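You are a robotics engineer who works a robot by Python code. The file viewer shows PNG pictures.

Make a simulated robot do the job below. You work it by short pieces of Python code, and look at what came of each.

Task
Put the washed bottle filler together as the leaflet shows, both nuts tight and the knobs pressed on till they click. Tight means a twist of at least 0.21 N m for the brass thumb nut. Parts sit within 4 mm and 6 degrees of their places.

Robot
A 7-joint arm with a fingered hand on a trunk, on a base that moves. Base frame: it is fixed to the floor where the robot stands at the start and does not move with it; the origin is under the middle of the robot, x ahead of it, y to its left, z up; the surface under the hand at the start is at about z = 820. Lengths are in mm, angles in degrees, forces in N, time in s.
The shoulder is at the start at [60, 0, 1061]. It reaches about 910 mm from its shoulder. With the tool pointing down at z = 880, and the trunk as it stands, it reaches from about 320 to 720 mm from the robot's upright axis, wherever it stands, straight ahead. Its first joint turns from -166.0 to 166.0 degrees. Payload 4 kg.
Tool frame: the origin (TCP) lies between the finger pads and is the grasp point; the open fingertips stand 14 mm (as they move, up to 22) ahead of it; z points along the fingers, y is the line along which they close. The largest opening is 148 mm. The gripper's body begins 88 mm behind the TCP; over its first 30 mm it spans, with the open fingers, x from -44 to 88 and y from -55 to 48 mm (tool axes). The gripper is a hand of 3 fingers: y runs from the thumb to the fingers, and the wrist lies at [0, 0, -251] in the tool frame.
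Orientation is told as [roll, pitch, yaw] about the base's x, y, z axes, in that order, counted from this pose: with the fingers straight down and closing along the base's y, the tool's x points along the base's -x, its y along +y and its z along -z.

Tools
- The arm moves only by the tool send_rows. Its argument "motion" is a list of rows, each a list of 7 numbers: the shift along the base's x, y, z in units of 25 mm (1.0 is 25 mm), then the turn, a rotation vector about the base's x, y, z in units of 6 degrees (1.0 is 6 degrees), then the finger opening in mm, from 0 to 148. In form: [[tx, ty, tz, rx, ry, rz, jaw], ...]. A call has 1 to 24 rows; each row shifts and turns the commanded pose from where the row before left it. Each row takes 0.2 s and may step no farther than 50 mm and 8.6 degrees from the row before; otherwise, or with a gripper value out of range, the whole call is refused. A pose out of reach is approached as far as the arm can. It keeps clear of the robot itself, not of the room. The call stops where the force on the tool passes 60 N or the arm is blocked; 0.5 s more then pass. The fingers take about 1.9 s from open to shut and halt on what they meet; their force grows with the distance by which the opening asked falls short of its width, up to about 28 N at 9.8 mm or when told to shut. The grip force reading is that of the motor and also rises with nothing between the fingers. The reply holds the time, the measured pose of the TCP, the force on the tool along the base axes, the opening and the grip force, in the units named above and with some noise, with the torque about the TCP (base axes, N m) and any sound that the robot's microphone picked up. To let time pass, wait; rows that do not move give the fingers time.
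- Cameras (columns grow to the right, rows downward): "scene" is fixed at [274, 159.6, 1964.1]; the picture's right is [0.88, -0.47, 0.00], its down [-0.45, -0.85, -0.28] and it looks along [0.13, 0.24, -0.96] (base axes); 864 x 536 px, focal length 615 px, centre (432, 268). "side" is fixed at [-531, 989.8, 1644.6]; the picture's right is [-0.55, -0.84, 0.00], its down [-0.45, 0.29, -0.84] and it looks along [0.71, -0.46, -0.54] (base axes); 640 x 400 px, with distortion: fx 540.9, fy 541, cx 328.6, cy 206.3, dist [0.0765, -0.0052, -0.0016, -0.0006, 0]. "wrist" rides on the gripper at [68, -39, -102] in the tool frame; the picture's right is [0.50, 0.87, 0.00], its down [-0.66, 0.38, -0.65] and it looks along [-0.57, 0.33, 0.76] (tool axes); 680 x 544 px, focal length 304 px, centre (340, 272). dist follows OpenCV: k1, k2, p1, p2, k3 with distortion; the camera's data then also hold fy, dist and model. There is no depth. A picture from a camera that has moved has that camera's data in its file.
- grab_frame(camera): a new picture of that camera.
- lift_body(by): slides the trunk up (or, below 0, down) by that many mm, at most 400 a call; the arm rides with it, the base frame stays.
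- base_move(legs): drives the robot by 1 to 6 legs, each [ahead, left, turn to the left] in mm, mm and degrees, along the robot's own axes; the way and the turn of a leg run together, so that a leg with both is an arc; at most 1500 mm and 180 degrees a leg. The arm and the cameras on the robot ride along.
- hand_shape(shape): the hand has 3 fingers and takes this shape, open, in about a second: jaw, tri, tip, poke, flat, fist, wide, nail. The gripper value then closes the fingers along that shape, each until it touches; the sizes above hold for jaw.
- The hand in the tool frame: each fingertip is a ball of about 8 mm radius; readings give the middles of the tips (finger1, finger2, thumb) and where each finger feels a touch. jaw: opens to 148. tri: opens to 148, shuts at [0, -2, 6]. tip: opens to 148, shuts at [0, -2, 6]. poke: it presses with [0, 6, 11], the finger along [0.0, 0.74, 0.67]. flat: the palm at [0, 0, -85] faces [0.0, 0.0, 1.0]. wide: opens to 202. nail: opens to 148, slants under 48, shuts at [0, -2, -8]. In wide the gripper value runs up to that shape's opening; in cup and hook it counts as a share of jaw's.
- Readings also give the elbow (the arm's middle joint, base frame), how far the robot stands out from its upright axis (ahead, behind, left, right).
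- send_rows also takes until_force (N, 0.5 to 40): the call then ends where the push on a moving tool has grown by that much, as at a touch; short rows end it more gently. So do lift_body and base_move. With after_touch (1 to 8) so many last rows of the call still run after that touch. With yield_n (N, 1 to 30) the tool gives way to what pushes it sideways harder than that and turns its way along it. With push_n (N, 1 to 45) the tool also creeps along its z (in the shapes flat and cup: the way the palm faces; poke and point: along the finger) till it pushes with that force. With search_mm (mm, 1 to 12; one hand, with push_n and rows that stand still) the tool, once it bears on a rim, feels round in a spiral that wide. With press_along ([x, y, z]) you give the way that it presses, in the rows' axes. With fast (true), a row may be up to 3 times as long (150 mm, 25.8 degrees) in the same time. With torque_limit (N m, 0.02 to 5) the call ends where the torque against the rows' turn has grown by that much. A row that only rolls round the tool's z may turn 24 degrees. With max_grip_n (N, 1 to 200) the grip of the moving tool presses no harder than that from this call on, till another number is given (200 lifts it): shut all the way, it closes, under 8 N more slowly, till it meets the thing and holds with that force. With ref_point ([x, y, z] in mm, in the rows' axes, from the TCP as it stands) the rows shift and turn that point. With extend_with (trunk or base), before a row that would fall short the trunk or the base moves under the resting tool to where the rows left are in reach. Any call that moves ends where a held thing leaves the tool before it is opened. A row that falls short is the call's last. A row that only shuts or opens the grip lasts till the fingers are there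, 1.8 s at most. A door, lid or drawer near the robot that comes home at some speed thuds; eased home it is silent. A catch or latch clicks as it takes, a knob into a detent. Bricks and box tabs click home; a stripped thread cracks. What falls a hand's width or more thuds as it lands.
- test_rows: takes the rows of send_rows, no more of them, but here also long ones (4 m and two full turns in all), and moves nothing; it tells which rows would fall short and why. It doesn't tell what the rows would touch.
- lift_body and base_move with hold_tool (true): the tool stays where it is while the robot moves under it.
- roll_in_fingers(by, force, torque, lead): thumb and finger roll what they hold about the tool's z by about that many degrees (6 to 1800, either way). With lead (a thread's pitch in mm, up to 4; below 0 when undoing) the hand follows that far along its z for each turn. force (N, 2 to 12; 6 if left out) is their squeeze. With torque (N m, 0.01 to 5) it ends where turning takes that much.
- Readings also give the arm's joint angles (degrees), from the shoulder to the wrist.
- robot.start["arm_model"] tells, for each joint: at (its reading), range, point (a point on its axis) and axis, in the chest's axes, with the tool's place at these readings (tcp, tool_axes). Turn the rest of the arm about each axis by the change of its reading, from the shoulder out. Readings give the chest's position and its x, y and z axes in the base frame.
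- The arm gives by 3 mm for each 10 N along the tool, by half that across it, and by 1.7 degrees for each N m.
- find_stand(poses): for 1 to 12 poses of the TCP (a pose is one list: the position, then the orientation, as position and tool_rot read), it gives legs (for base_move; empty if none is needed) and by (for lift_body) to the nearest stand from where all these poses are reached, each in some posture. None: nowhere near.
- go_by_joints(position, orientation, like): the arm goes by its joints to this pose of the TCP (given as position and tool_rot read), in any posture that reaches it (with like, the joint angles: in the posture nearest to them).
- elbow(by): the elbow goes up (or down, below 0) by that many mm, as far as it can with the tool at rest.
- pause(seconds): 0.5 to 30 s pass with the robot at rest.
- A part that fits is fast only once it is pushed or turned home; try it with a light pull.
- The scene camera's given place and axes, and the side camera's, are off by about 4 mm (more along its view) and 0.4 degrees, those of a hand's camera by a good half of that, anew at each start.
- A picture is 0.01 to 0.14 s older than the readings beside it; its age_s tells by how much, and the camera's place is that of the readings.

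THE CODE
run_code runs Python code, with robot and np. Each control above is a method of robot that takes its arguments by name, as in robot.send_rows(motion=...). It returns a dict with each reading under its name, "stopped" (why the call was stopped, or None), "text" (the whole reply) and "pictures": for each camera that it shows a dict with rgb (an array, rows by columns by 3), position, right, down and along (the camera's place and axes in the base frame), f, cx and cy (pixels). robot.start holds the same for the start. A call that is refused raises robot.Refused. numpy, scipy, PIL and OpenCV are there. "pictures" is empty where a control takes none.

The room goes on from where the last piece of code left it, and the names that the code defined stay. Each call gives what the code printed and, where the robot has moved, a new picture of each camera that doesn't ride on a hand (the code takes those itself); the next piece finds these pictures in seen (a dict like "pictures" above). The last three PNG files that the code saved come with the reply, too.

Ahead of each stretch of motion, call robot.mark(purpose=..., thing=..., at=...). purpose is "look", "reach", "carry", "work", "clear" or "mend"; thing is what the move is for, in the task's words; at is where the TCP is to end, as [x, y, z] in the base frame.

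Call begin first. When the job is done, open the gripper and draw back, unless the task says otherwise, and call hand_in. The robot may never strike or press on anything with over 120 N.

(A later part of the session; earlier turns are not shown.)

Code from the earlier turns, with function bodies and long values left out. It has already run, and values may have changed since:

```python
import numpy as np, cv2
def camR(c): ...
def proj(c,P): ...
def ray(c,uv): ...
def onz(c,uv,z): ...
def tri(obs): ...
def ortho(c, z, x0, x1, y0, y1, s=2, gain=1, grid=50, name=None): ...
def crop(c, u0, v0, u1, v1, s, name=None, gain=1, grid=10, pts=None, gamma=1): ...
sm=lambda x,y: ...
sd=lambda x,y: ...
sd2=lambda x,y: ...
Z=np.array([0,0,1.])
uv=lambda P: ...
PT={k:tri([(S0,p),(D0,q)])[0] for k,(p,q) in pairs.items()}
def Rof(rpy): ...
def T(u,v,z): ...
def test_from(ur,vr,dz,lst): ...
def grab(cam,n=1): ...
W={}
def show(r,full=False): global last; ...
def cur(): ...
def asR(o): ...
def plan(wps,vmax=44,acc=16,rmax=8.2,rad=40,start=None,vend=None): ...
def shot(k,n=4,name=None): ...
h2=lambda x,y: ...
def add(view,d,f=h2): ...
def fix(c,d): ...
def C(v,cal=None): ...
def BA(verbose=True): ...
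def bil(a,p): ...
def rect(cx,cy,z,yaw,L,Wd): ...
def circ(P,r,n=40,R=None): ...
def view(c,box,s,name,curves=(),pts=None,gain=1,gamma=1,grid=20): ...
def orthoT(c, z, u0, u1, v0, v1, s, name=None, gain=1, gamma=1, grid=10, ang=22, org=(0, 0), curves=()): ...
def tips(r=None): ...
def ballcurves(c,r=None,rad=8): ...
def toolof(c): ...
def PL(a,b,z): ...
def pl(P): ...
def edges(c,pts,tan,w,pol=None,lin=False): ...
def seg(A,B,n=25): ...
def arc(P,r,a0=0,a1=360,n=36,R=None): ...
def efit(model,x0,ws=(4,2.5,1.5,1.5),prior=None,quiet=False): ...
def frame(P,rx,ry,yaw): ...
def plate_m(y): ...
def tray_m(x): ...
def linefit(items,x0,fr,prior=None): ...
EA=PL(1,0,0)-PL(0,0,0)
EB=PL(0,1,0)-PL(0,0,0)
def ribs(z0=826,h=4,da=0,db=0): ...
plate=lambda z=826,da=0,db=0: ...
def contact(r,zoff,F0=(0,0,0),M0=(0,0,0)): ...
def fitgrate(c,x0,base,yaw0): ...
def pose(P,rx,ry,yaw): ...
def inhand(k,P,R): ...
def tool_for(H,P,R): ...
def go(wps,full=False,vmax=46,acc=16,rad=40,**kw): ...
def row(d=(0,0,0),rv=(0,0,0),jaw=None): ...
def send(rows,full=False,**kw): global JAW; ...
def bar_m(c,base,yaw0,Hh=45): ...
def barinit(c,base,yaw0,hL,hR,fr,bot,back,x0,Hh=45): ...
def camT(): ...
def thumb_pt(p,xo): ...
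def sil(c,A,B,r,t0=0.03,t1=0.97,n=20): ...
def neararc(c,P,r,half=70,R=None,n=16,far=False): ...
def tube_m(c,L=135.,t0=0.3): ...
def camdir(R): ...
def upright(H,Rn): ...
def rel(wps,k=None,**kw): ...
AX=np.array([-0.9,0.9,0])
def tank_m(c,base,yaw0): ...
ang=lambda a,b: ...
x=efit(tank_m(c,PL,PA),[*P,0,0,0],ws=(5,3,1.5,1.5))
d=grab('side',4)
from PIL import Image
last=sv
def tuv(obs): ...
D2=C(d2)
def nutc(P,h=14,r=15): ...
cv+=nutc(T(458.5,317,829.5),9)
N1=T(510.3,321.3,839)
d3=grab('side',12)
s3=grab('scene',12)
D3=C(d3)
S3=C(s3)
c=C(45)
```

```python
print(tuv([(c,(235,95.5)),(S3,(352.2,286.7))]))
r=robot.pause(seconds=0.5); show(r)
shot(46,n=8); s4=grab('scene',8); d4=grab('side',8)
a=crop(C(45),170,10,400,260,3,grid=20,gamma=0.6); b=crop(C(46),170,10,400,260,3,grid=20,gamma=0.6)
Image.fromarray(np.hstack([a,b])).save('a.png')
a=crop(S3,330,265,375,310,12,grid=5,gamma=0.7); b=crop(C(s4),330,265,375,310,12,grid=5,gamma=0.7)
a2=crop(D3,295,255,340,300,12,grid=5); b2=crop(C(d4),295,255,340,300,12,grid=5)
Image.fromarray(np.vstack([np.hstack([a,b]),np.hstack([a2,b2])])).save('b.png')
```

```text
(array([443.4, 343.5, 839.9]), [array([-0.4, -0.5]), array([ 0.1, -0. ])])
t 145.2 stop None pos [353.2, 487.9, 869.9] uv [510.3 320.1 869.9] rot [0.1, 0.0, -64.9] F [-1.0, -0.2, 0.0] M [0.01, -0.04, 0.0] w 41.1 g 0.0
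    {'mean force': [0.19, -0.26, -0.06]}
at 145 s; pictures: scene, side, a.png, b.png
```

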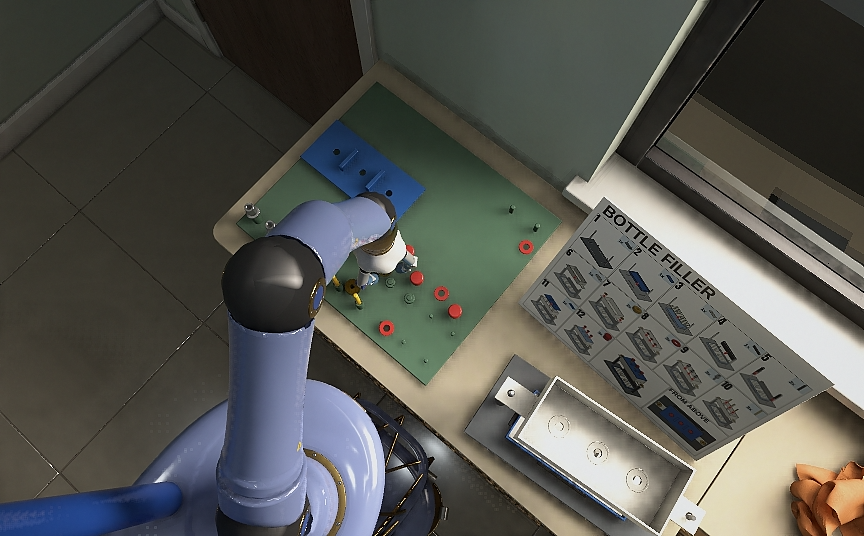

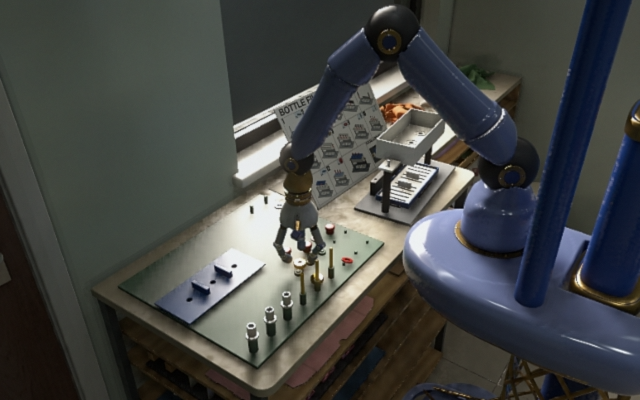

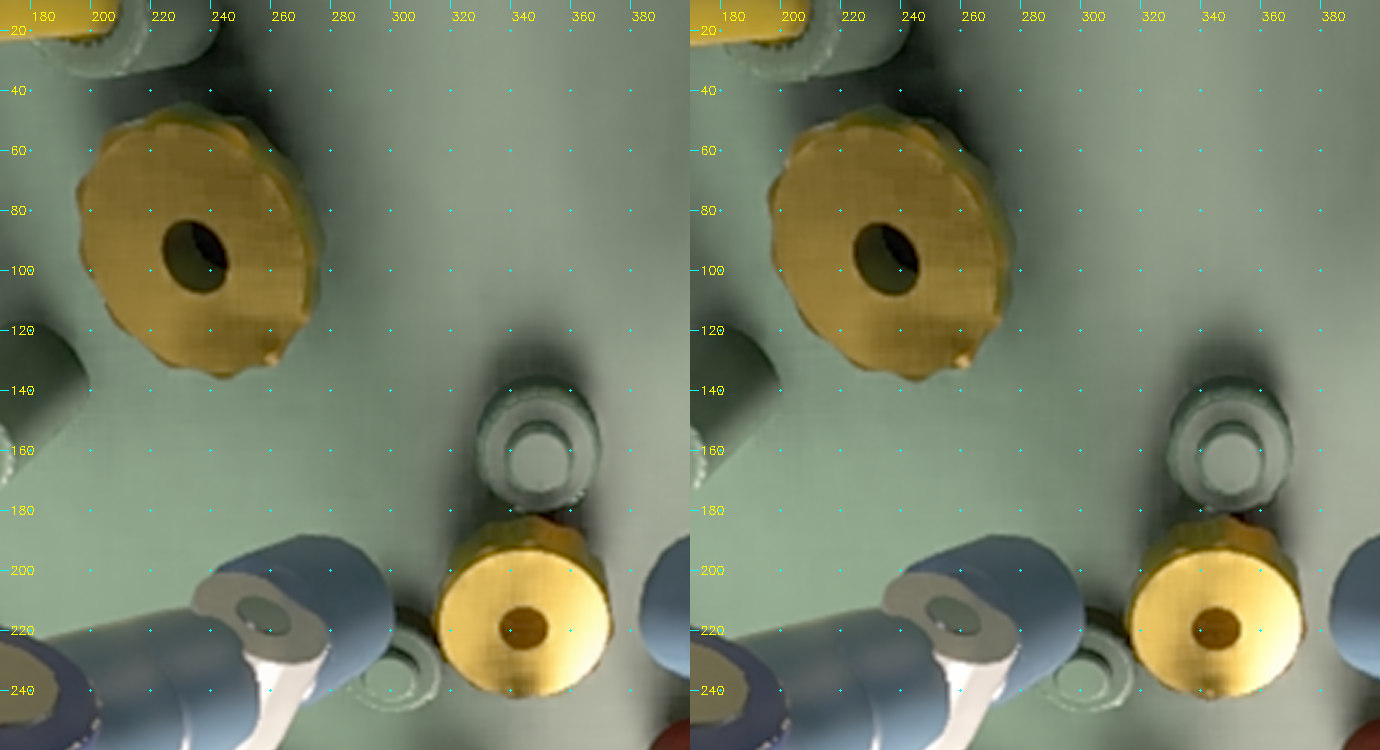

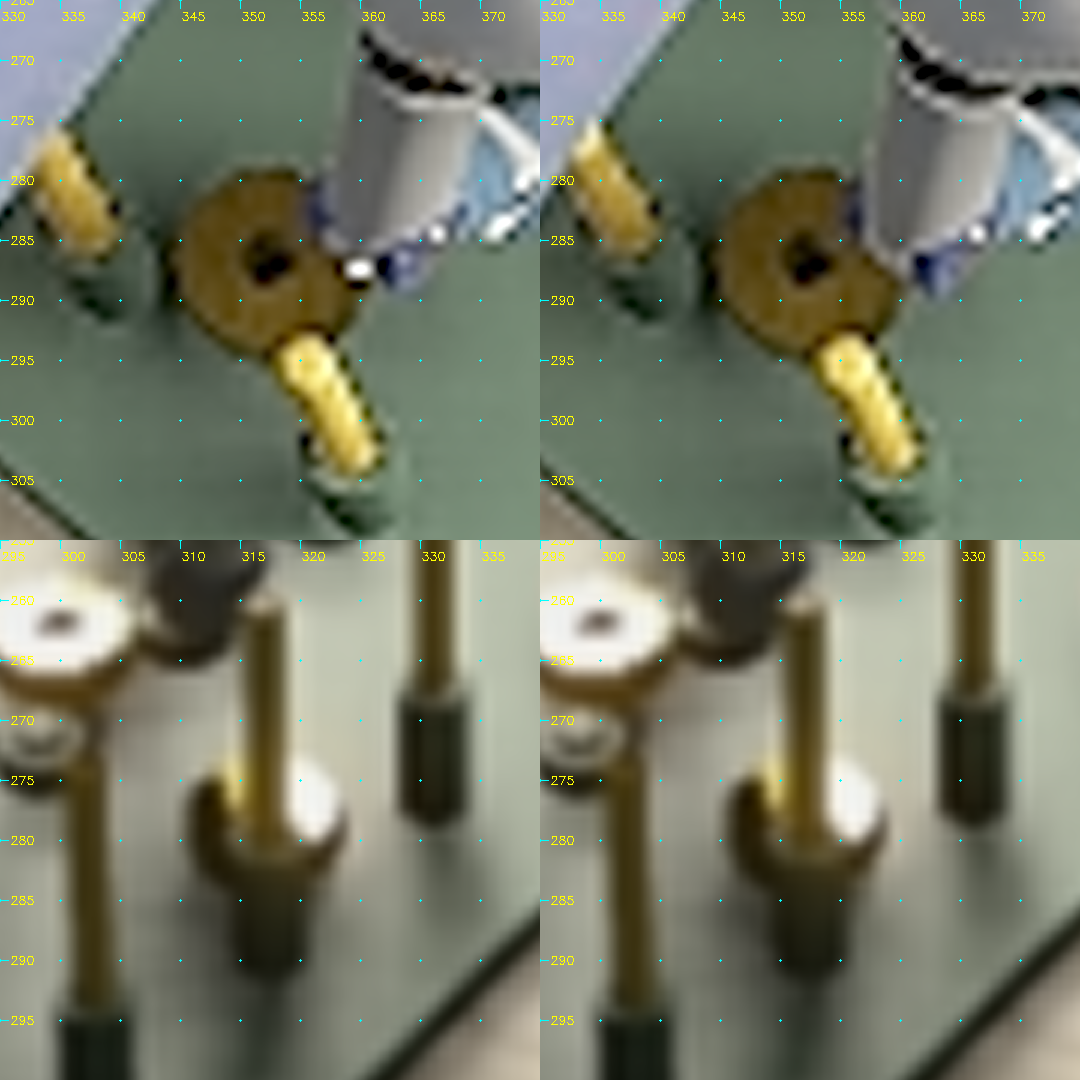

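```python
def circfit(k,P0,r0,z,r2=None,quiet=False):
    c=C(k)
    def m(x):
        P=np.array([x[0],x[1],z]); return [(c,arc(P,x[2]))]
    x=efit(m,[P0[0],P0[1],r0],quiet=quiet); return np.array([x[0],x[1],z]),x[2]
Ph,rh=circfit(46,onz(C(46),(344.6,219.3),839),4.1,839); print(uv(Ph),rh)
p,Rt=toolof(W[46]); print('tcp pic',uv(p),'AX',AX)
R=Rof([0,0,-65])
tgt=Ph-R@np.array([AX[0],AX[1],0]); tgt[2]=844.3
print(uv(tgt))
rel([(tgt,-65,41)],46,vmax=12,acc=6)
send([row(jaw=20)],full=True)
shot(47,name='a.png')
```

```text
fit [352.51 487.7    4.21] inl 36/36 med 0.04
[509.5 320.1 839. ] 4.206931925783199
tcp pic [507.9 319.5 869.7] AX [-0.9  0.9  0. ]
[508.6 321.  844.3]
t 146.3 stop None pos [352.3, 489.2, 844.7] uv [509.9 321.6 844.7] rot [0.0, 0.0, -64.8] F [0.5, 0.1, -0.1] M [0.01, -0.01, 0.02] w 41.1 g 0.1
    {"joints allow a turn about the tool's z of": [210.0, -250.0]}
t: 147.6
position: [352.1, 489.3, 844.5]
tool_rot: [0.0, 0.0, -64.8]
ft_force: [-0.5, 0.4, -0.8]
mean force: [0.09, -0.03, 0.2]
torque: [0.0, 0.01, 0.03]
grip_width: 26.3
grasp_force: 19.9
shape: tip
fingertips: [[15.7, 9.8, 4.6], [-18.0, 9.4, 4.8], [0.6, -19.0, 4.8]]
touch: [[12.1, 8.0, 5.0], [-14.5, 7.0, 4.9], [-0.3, -14.4, 4.5]]
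joint angles: [-27.1, 42.3, -4.0, 112.6, 6.4, 25.2, 15.1]
elbow: [223.7, 375.0, 1371.4]
joints allow a turn about the tool's z of: [210.0, -250.0]
trunk travel left (down, up): [-583.0, 7.0]
robot x, y, heading: [1.7, 164.7, 21.7]
stands out: [501.0, 334.0, 341.0, 327.0]
chest position: [1.2, 163.2, 1147.7]
chest axes: [[0.9281, 0.3723, -0.0001], [-0.3723, 0.9281, -0.0001], [0.0001, 0.0002, 1.0]]
at 148 s; pictures: scene, side, a.png
```

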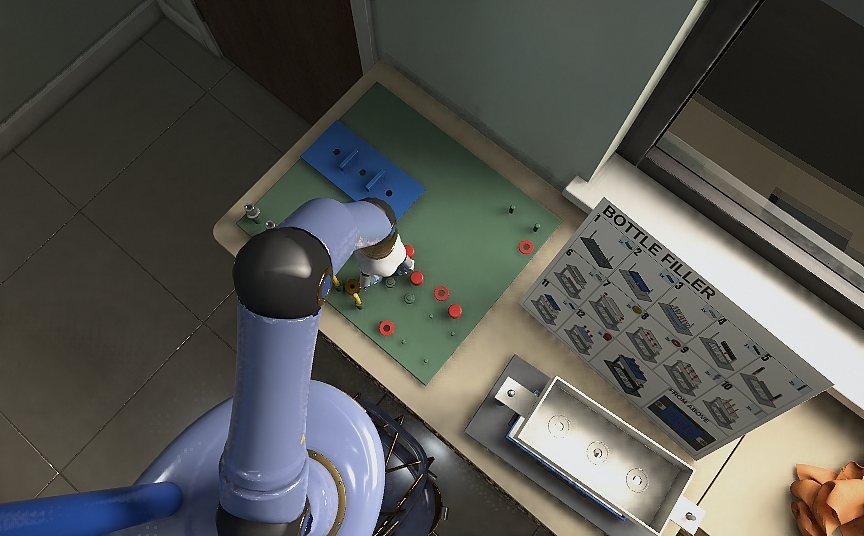

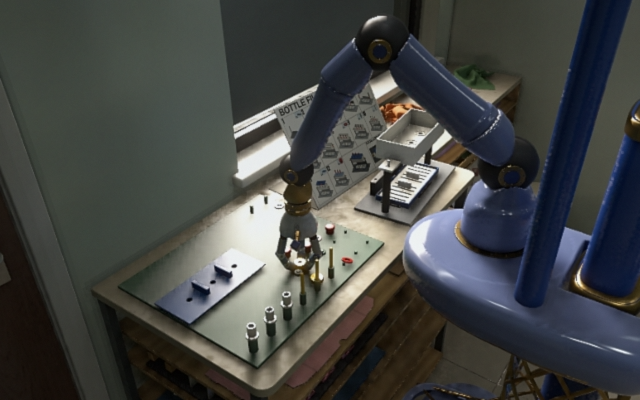

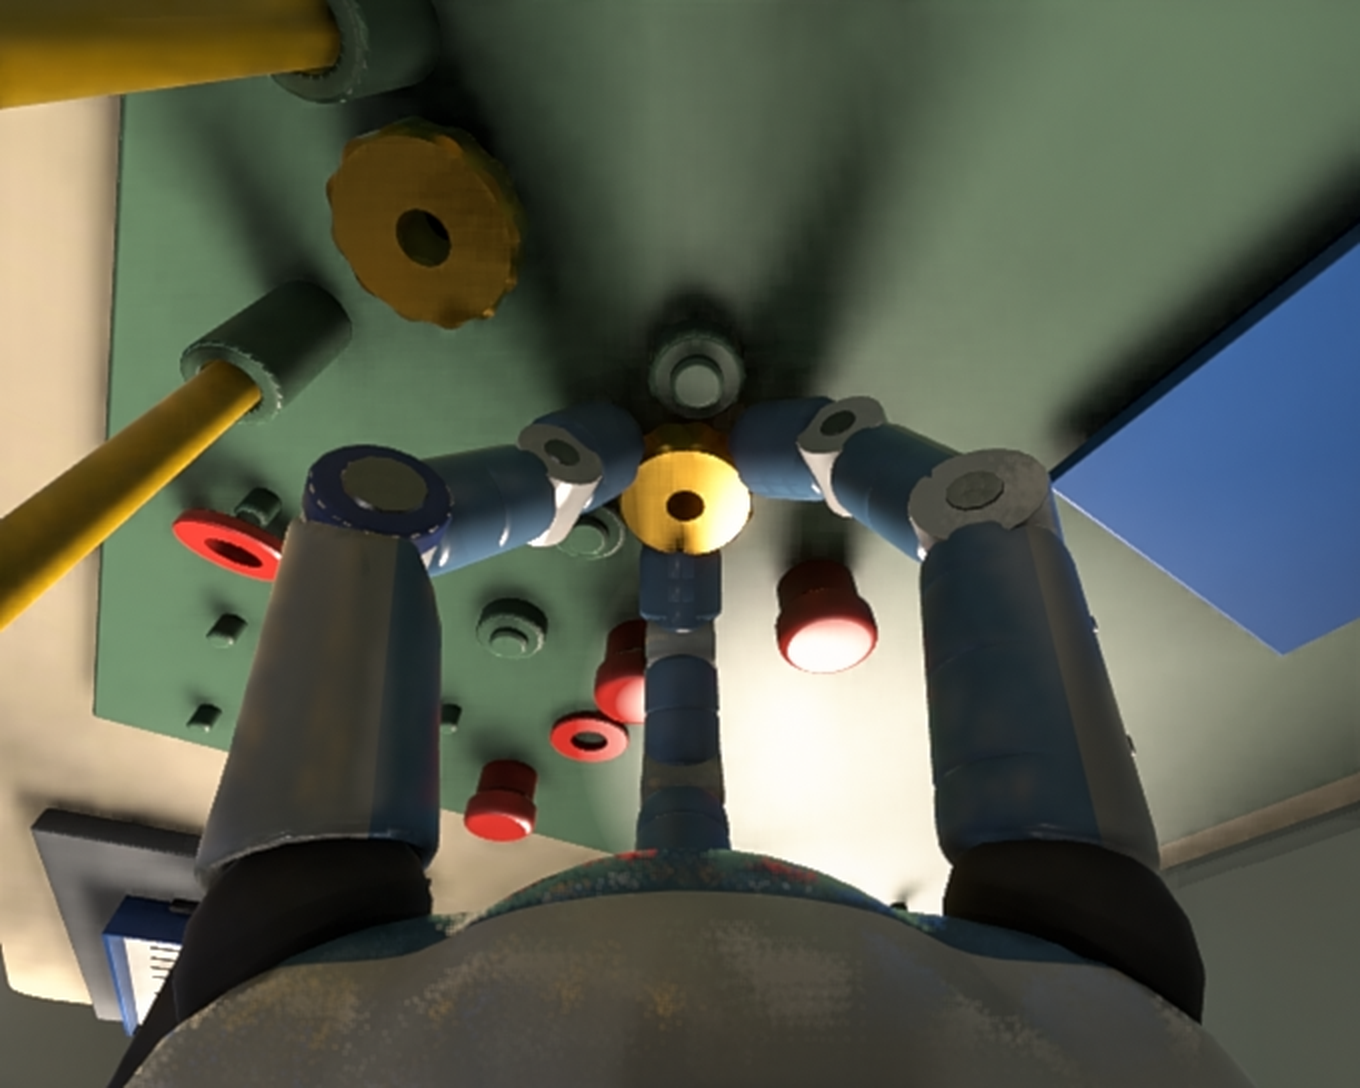

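```python
Ph,rh=circfit(47,onz(C(47),h2(685,505),839),4.2,839); print(uv(Ph),rh)
p,Rt=toolof(W[47]); NH=Rt.T@(Ph-p); print('nut top in tool',NH)
PLp=PL(0.4,160,988); R=Rof([0,0,-33]); print(camdir(R))
hov=PLp-camdir(R)*9; hov[2]=1029
robot.mark(purpose='carry',thing='brass thumb nut',at=[float(PLp[0]),float(PLp[1]),1000.0])
p0=np.array(last['position'])
go([(p0+Z*85,-65,20),(T(470,90,1045),-38,20),(hov+Z*10,-33,20),(hov,-33,20)],rad=35,full=True)
shot(48,n=8,name='a.png')
view(C(48),(280,160,410,300),7,'b.png',curves=[circ(PLp,3),circ(PL(0.4,160,967),4)],gamma=0.9)
```

```text
fit [352.07 488.5    4.22] inl 36/36 med 0.09
[509.4 321.  839. ] 4.216888113822423
nut top in tool [-1.75146693  1.25928539  5.32122213]
[-0.99859477  0.05299505  0.        ]
t: 150.7
position: [435.0, 170.8, 1031.1]
tool_rot: [0.0, 0.2, -33.0]
ft_force: [0.6, 0.2, -0.8]
torque: [0.03, 0.03, -0.01]
grip_width: 26.5
grasp_force: 17.9
shape: tip
fingertips: [[17.2, 10.1, 4.3], [-17.0, 9.5, 5.0], [0.6, -19.0, 4.8]]
touch: [[11.8, 7.6, 4.8], [-12.8, 6.9, 5.4], [0.0, -14.3, 5.8]]
joint angles: [13.3, 13.7, -12.3, 117.8, 3.9, 49.1, -62.8]
elbow: [168.7, 199.0, 1465.5]
joints allow a turn about the tool's z of: [290.0, -120.0]
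trunk travel left (down, up): [-583.0, 7.0]
robot x, y, heading: [1.7, 164.7, 21.7]
stands out: [467.0, 334.0, 341.0, 327.0]
chest position: [1.0, 163.1, 1147.7]
chest axes: [[0.9281, 0.3723, 0.0], [-0.3723, 0.9281, -0.0001], [-0.0001, 0.0001, 1.0]]
at 151 s; pictures: scene, side, a.png, b.png
```

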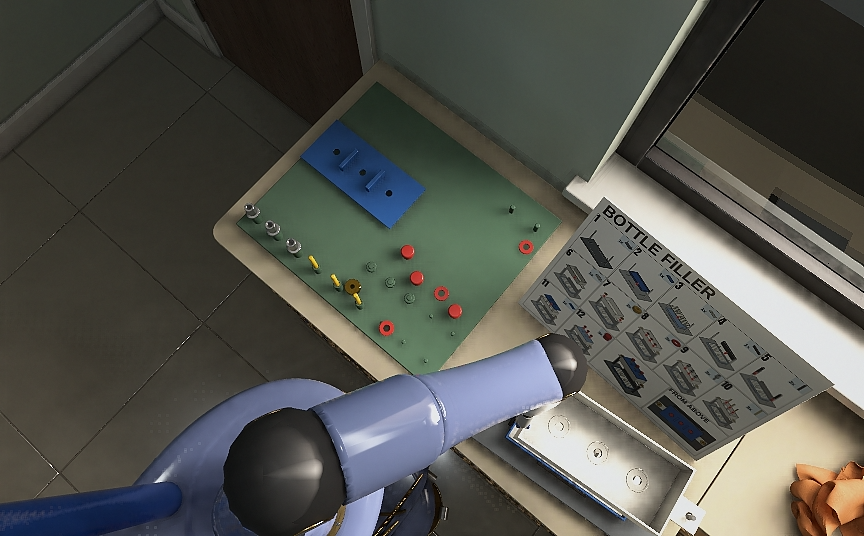

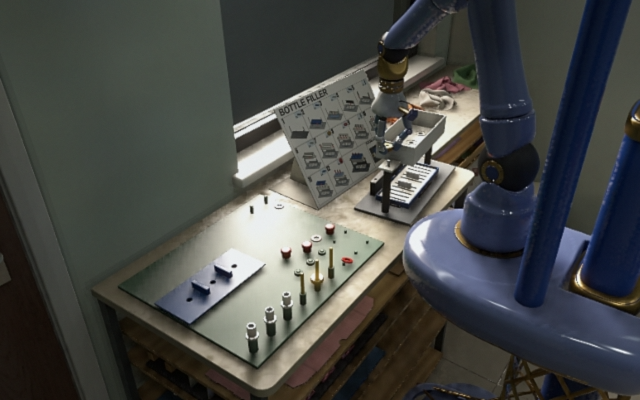

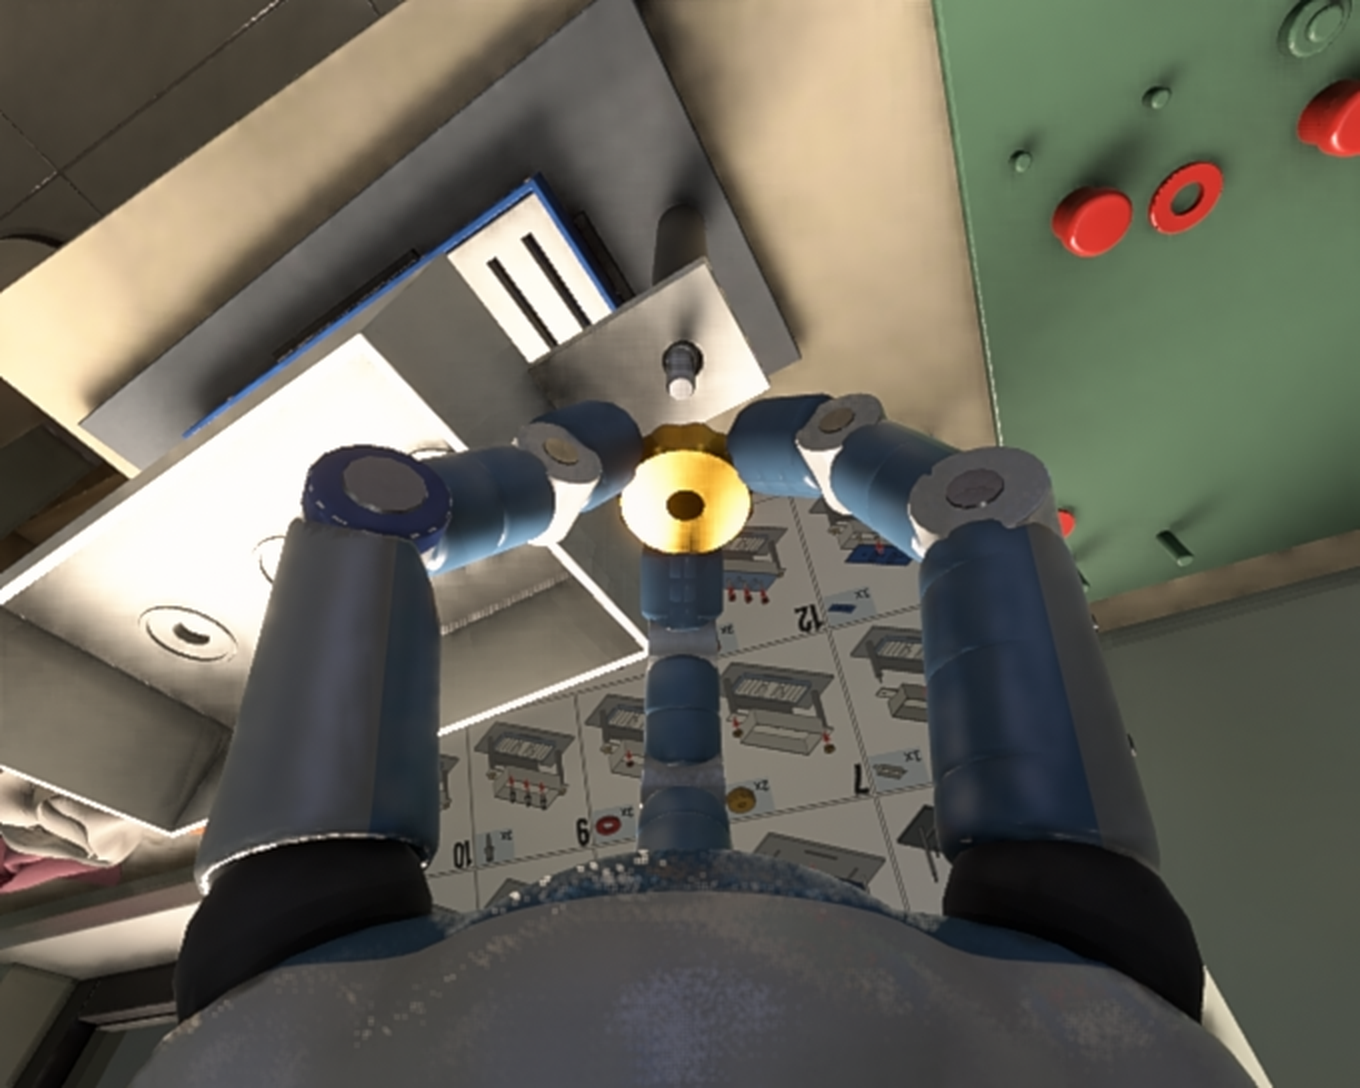

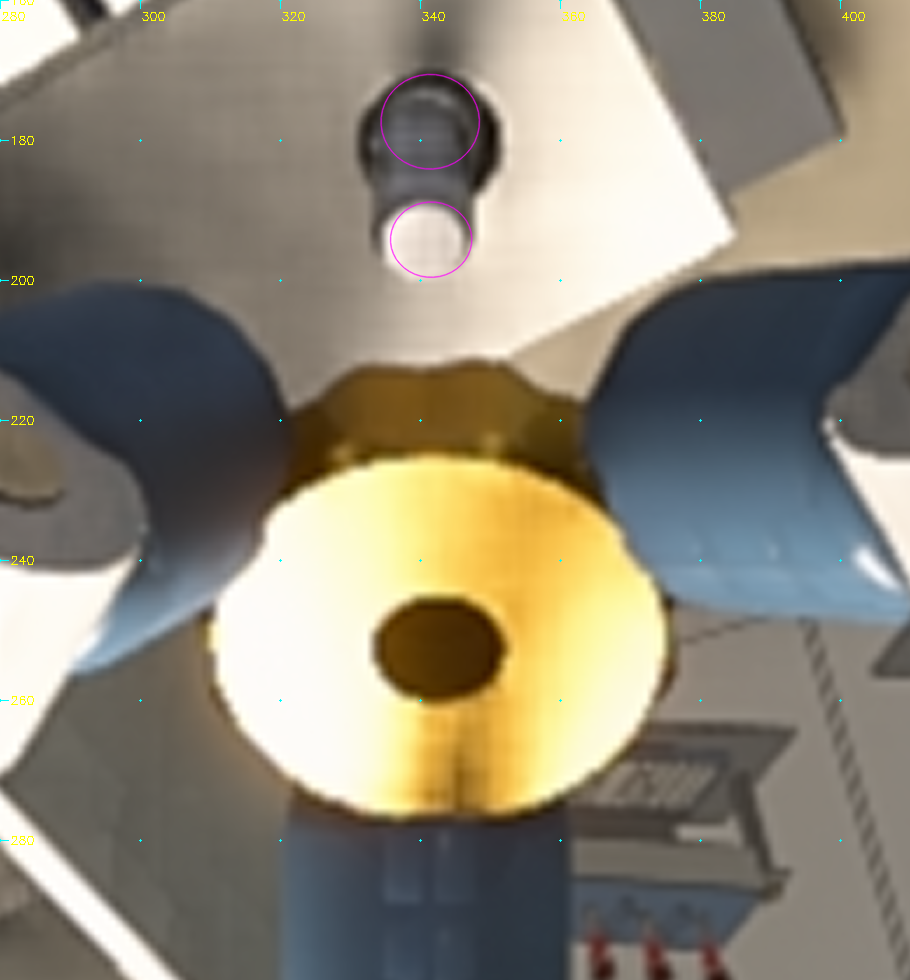

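```python
c=C(48); p,Rt=toolof(W[48])
Pn,rn=circfit(48,p+Rt@NH,4.2,p[2]-NH[2]); print('nut',Rt.T@(Pn-p),rn)
Pp=onz(c,(340.7,194.4),988); print('post',pl(Pp))
def m(x):
    P=np.array([x[0],x[1],988.]); return [(c,neararc(c,P,x[2],half=100))]
x=efit(m,[Pp[0],Pp[1],3.1],ws=(2,1.5,1.5)); print(pl(np.array([x[0],x[1],988])))
d=Pp-Pn; d[2]=0; print('shift',d)
t1=p+d; t1[2]=1013
rel([(t1,-33,20)],48,vmax=10,acc=5)
shot(49,n=8)
view(C(49),(280,160,410,300),7,'b.png',curves=[circ(Pp,3),circ(Pp-21*Z,4)],gamma=0.9)
```

```text
fit [436.08 170.98   4.22] inl 36/36 med 0.06
nut [-1.62008964  1.23378414  5.31512645] 4.22151201982863
post [2.1000e-01 1.5958e+02 9.8800e+02]
Traceback (most recent call last):
  File "code86", line 6, in <module>
    x=efit(m,[Pp[0],Pp[1],3.1],ws=(2,1.5,1.5)); print(pl(np.array([x[0],x[1],988])))
  File "code17", line 29, in efit
    E=[edges(m[0],*m[1],w,m[2] if len(m)>2 else None) for m in model(x)]
       ~~~~~^^^^^^^^^^^^^^^^^^^^^^^^^^^^^^^^^^^^^^^^^
  File "code17", line 3, in edges
    p=proj(c,pts); t=proj(c,pts+tan*0.3)-p; t/=np.linalg.norm(t,axis=1,keepdims=True)+1e-9
  File "code3", line 8, in proj
    P=np.atleast_2d(np.array(P,float)); q=(P-c['position'])@camR(c).T
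                    ~~~~~~~~^^^^^^^^^
TypeError: float() argument must be a string or a real number, not 'dict'
at 151 s; pictures: none, as the robot has not moved
```

```python
d=Pp-Pn; d[2]=0; print('shift',d)
t1=p+d; t1[2]=1013
rel([(t1,-33,20)],48,vmax=10,acc=5)
shot(49,n=8)
view(C(49),(280,160,410,300),7,'b.png',curves=[circ(Pp,3),circ(Pp-21*Z,4)],gamma=0.9)
p,Rt=toolof(W[49]); print(pl(p+Rt@NH))
```

```text
shift [-9.65352522 -0.32599831  0.        ]
t 151.8 stop None pos [427.5, 171.2, 1011.5] uv [ 460.5   -1.4 1011.5] rot [0.0, 0.1, -33.1] F [-0.2, 0.4, -0.8] M [-0.04, 0.0, -0.01] w 26.5 g 18.2
    {'touch': [[12.4, 8.6, 5.3], [-12.9, 6.5, 4.9], [-0.4, -14.5, 5.0]], "joints allow a turn about the tool's z of": [290.0, -120.0]}
[   2.    159.32 1005.96]
at 152 s; pictures: scene, side, b.png
```

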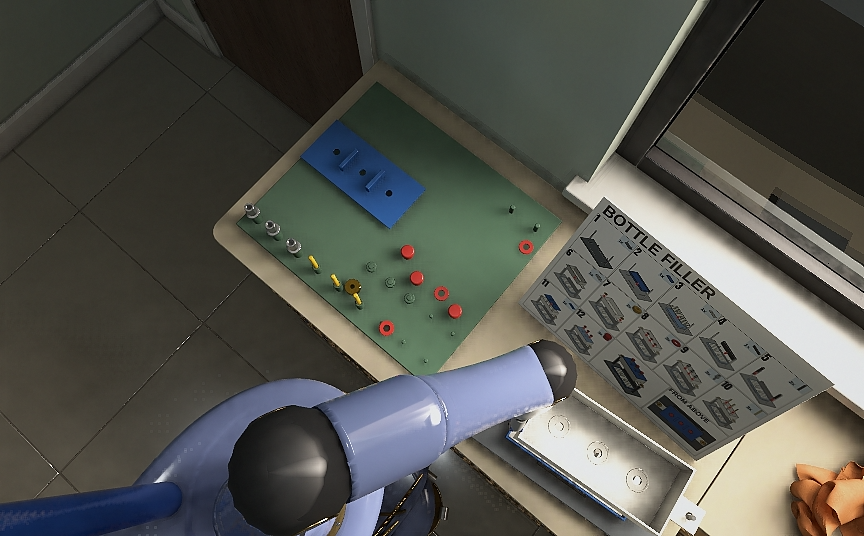

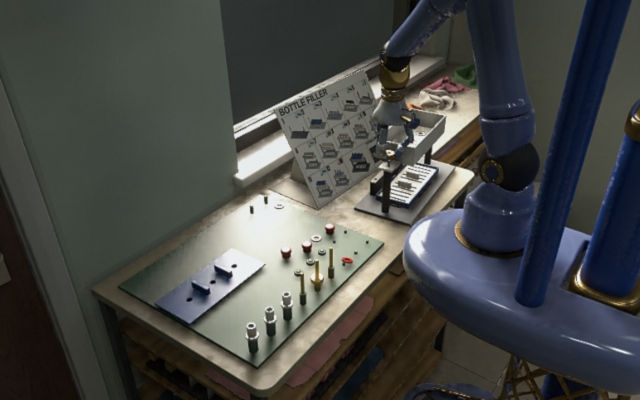

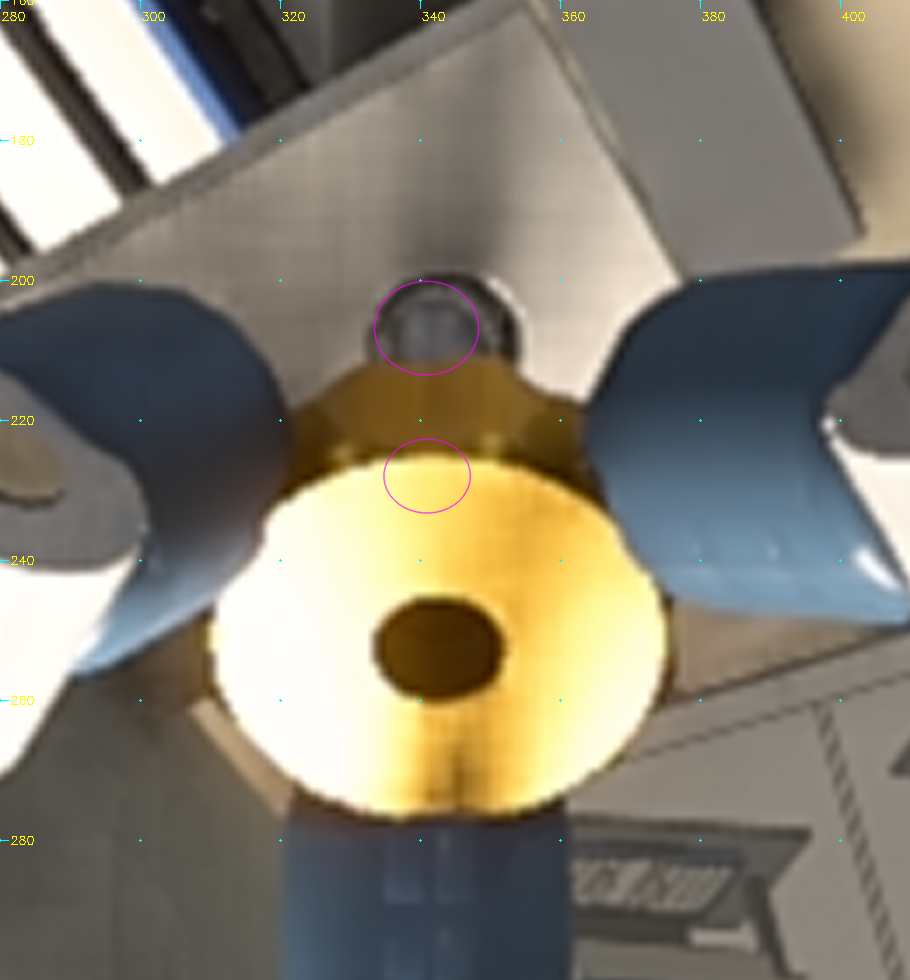

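```python
def earfit(k,b1=-2):
    c=C(k)
    def m(x):
        return [(c,seg(PL(x[0],140,967),PL(x[0],176,967))),(c,seg(PL(-17,x[1],967),PL(b1,x[1],967)))]
    x=efit(m,[-19.5,178.5])
    def m2(y):
        P=PL(y[0],y[1],967); return [neararc(c,P,y[2],half=100)]
    y=efit(m2,[x[0]+20,x[1]-18,5.7],prior=None)
    return x,y
print(earfit(48)); print(earfit(49))
print(neararc(C(49),Pp,3)[0].keys())
```

```text
fit [-19.85 177.18] inl 48/50 med 0.09
fit [  2.   159.04   5.91] inl 16/16 med 0.09
(array([-19.85384772, 177.18335679]), array([  1.99917756, 159.0374777 ,   5.91280346]))
fit [-20.03 177.94] inl 44/50 med 0.13
fit [  2.12 159.99   6.03] inl 15/16 med 0.12
(array([-20.03493363, 177.93632816]), array([  2.12325076, 159.99347022,   6.03347879]))
dict_keys(['position', 'right', 'down', 'along', 'f', 'cx', 'cy', 'age_s', 'rgb', 'f32', 'sd'])
at 152 s; pictures: none, as the robot has not moved
```

```python
dd=-1.4*EA+0.85*EB
send([row(dd-Z*1.0)]+[row((0,0,-2))]*12,until_force=3,full=True)
shot(50,n=8)
view(C(50),(280,160,410,300),7,'b.png',curves=[circ(Pp,3),circ(Pp-21*Z,4)],gamma=0.9)
d5=grab('side',8); crop(C(d5),365,125,415,185,16,'a.png')
```

```text
t: 153.5
position: [425.5, 169.8, 1004.8]
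tool_rot: [0.0, 0.1, -33.1]
ft_force: [0.2, 0.2, 1.8]
torque: [0.02, -0.01, 0.03]
grip_width: 26.9
grasp_force: 19.0
shape: tip
fingertips: [[17.2, 10.1, 4.3], [-17.0, 9.5, 5.0], [0.6, -19.0, 4.8]]
touch: [[13.1, 8.0, 5.6], [-13.7, 7.2, 5.2], [0.3, -14.2, 5.5]]
joint angles: [13.6, 14.9, -12.0, 121.6, 4.4, 44.0, -63.5]
elbow: [177.0, 194.7, 1464.2]
joints allow a turn about the tool's z of: [290.0, -120.0]
trunk travel left (down, up): [-583.0, 7.0]
robot x, y, heading: [1.7, 164.7, 21.7]
stands out: [457.0, 334.0, 341.0, 327.0]
chest position: [1.1, 163.0, 1147.7]
chest axes: [[0.9281, 0.3723, 0.0], [-0.3723, 0.9281, 0.0], [0.0, 0.0, 1.0]]
stopped in row 6: the force on the tool changed by as much as was asked; the commanded pose now lies on the row's line, as far along as the tool got
at 154 s; pictures: scene, side, b.png, a.png
```

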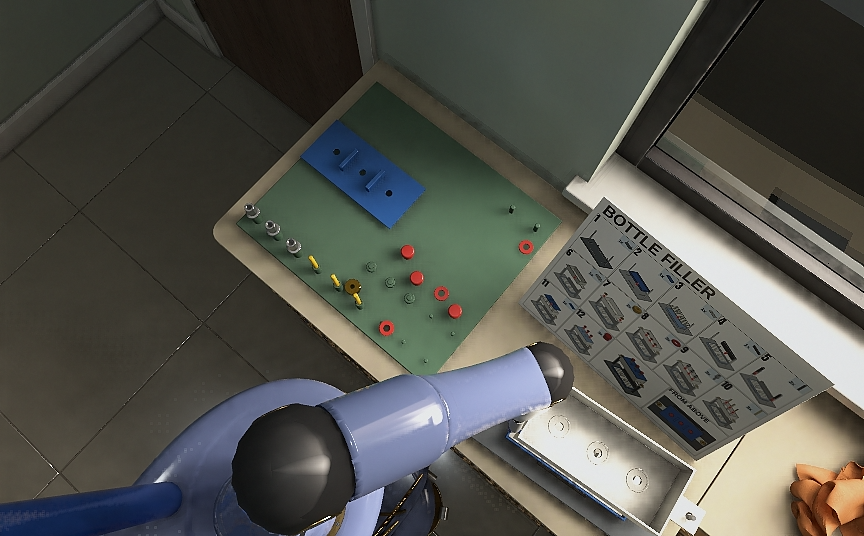

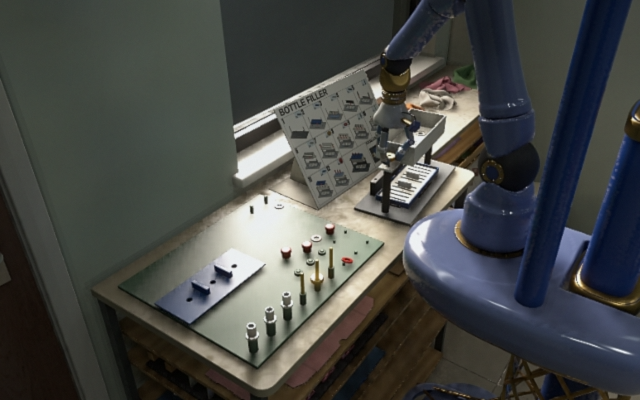

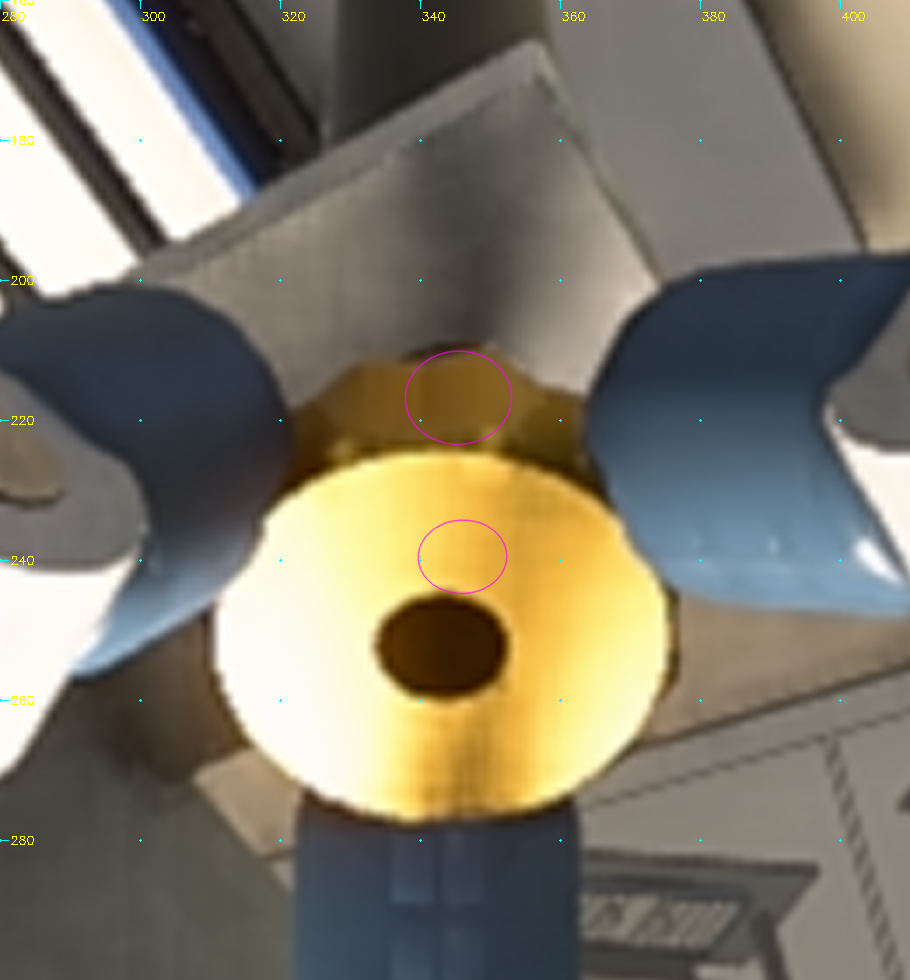

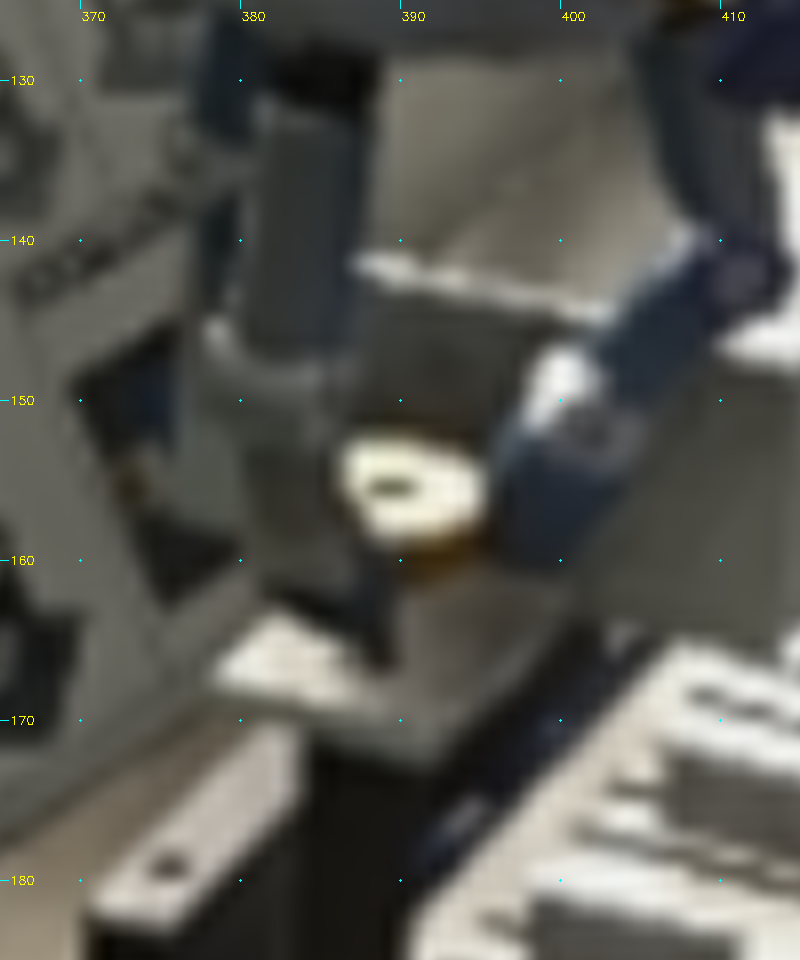

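```python
def earonly(k):
    c=C(k)
    def m(x):
        return [(c,seg(PL(x[0],150,967),PL(x[0],176,967))),(c,seg(PL(-17,x[1],967),PL(-4,x[1],967)))]
    return efit(m,[-20,177.5],ws=(2.5,1.5,1.5))
e=earonly(50); c=C(50); p,Rt=toolof(W[50])
Pn,rn=circfit(50,p+Rt@NH,4.2,p[2]-NH[2]); print('nut',pl(Pn),'post',np.array([0.21,159.58])+e-np.array([-19.85,177.18]))
view(C(48),(280,160,410,300),7,'a.png',curves=[circ(toolof(W[48])[0]+toolof(W[48])[1]@NH-Z*h,15) for h in (0,10,12,14)],gamma=0.9)
view(c,(280,160,410,300),7,'b.png',curves=[np.array([PL(e[0],140,967),PL(e[0],e[1],967),PL(0,e[1],967)])],gamma=0.9)
```

```text
fit [-21.23 176.41] inl 41/50 med 0.13
fit [425.36 169.27   4.24] inl 36/36 med 0.06
nut [ -1.37 158.82 999.57] post [ -1.17333762 158.81235471]
at 154 s; pictures: a.png, b.png
```

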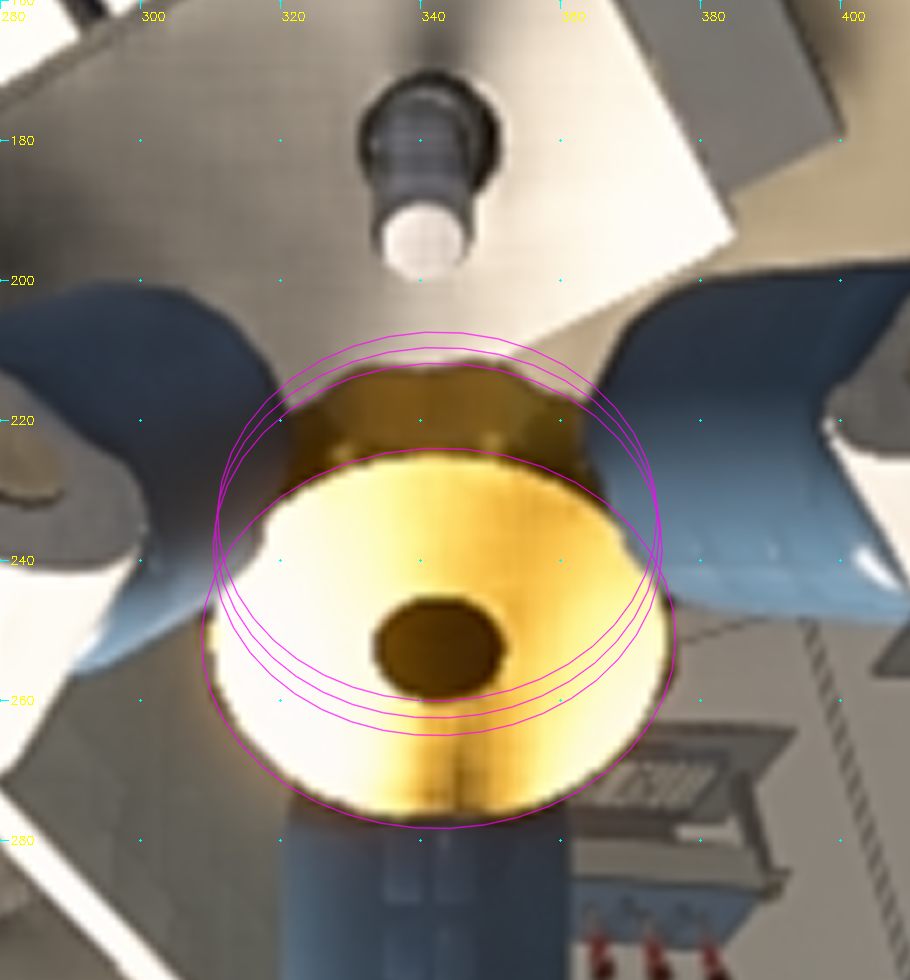

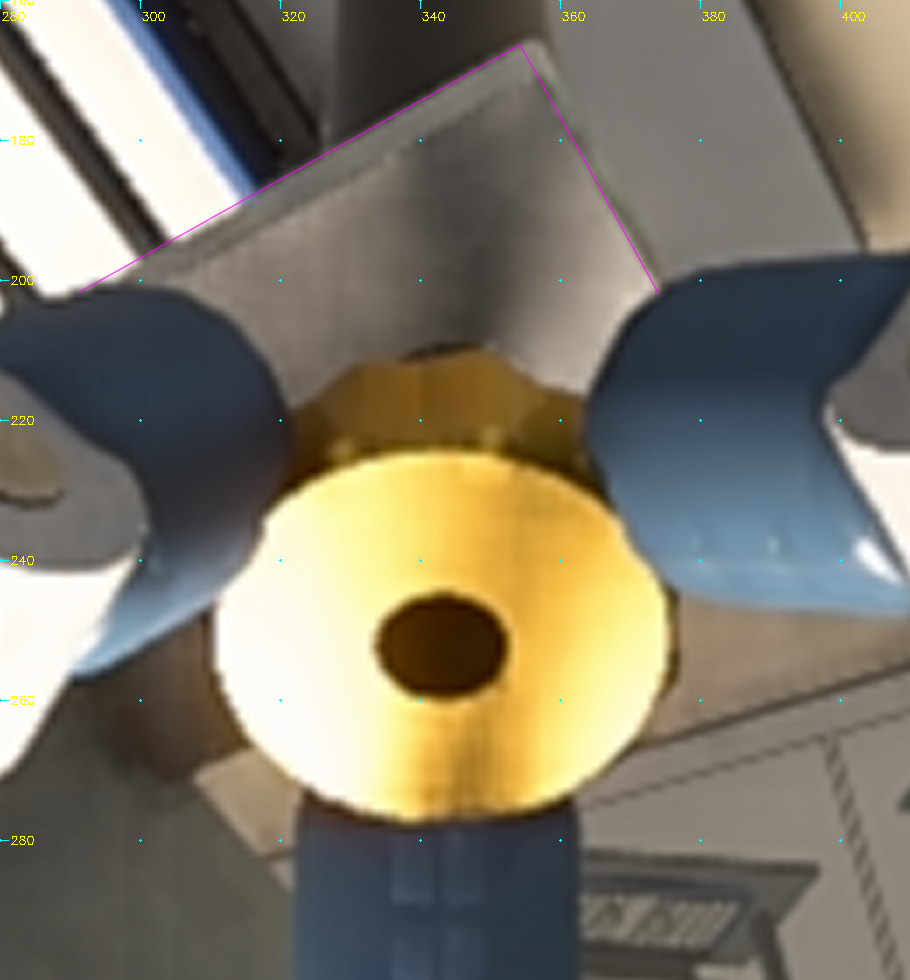

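```python
robot.mark(purpose='work',thing='brass thumb nut',at=[float(last['position'][0]),float(last['position'][1]),987.0])
r=robot.roll_in_fingers(by=40,force=6,torque=0.3,lead=1.5); show(r,True); JAW=r['grip_width']
shot(51,n=8,name='a.png')
view(C(51),(280,160,410,300),7,'b.png',gamma=0.9)
```

```text
t: 159.8
position: [423.5, 176.0, 1004.5]
tool_rot: [0.0, 0.1, -72.9]
ft_force: [-5.3, 12.9, 2.0]
mean force: [-2.84, 8.46, 2.78]
torque: [-0.29, -0.18, 0.29]
grip_width: 35.0
grasp_force: 0.0
shape: tip
fingertips: [[23.4, 11.8, 4.5], [-16.1, 14.1, 4.4], [0.0, -24.6, 6.0]]
touch: [-, [-42.8, 24.9, -16.5], -]
joint angles: [7.5, 14.9, -18.3, 122.2, 6.8, 43.8, -25.4]
elbow: [174.7, 208.7, 1462.9]
trunk travel left (down, up): [-583.0, 7.0]
robot x, y, heading: [1.7, 164.8, 21.7]
stands out: [453.0, 334.0, 343.0, 327.0]
chest position: [0.2, 166.0, 1147.0]
chest axes: [[0.928, 0.3726, 0.0001], [-0.3726, 0.928, -0.0015], [-0.0006, 0.0013, 1.0]]
heard: thud
fingers rolled: 40.0
strokes: 1
at 160 s; pictures: scene, side, a.png, b.png
```

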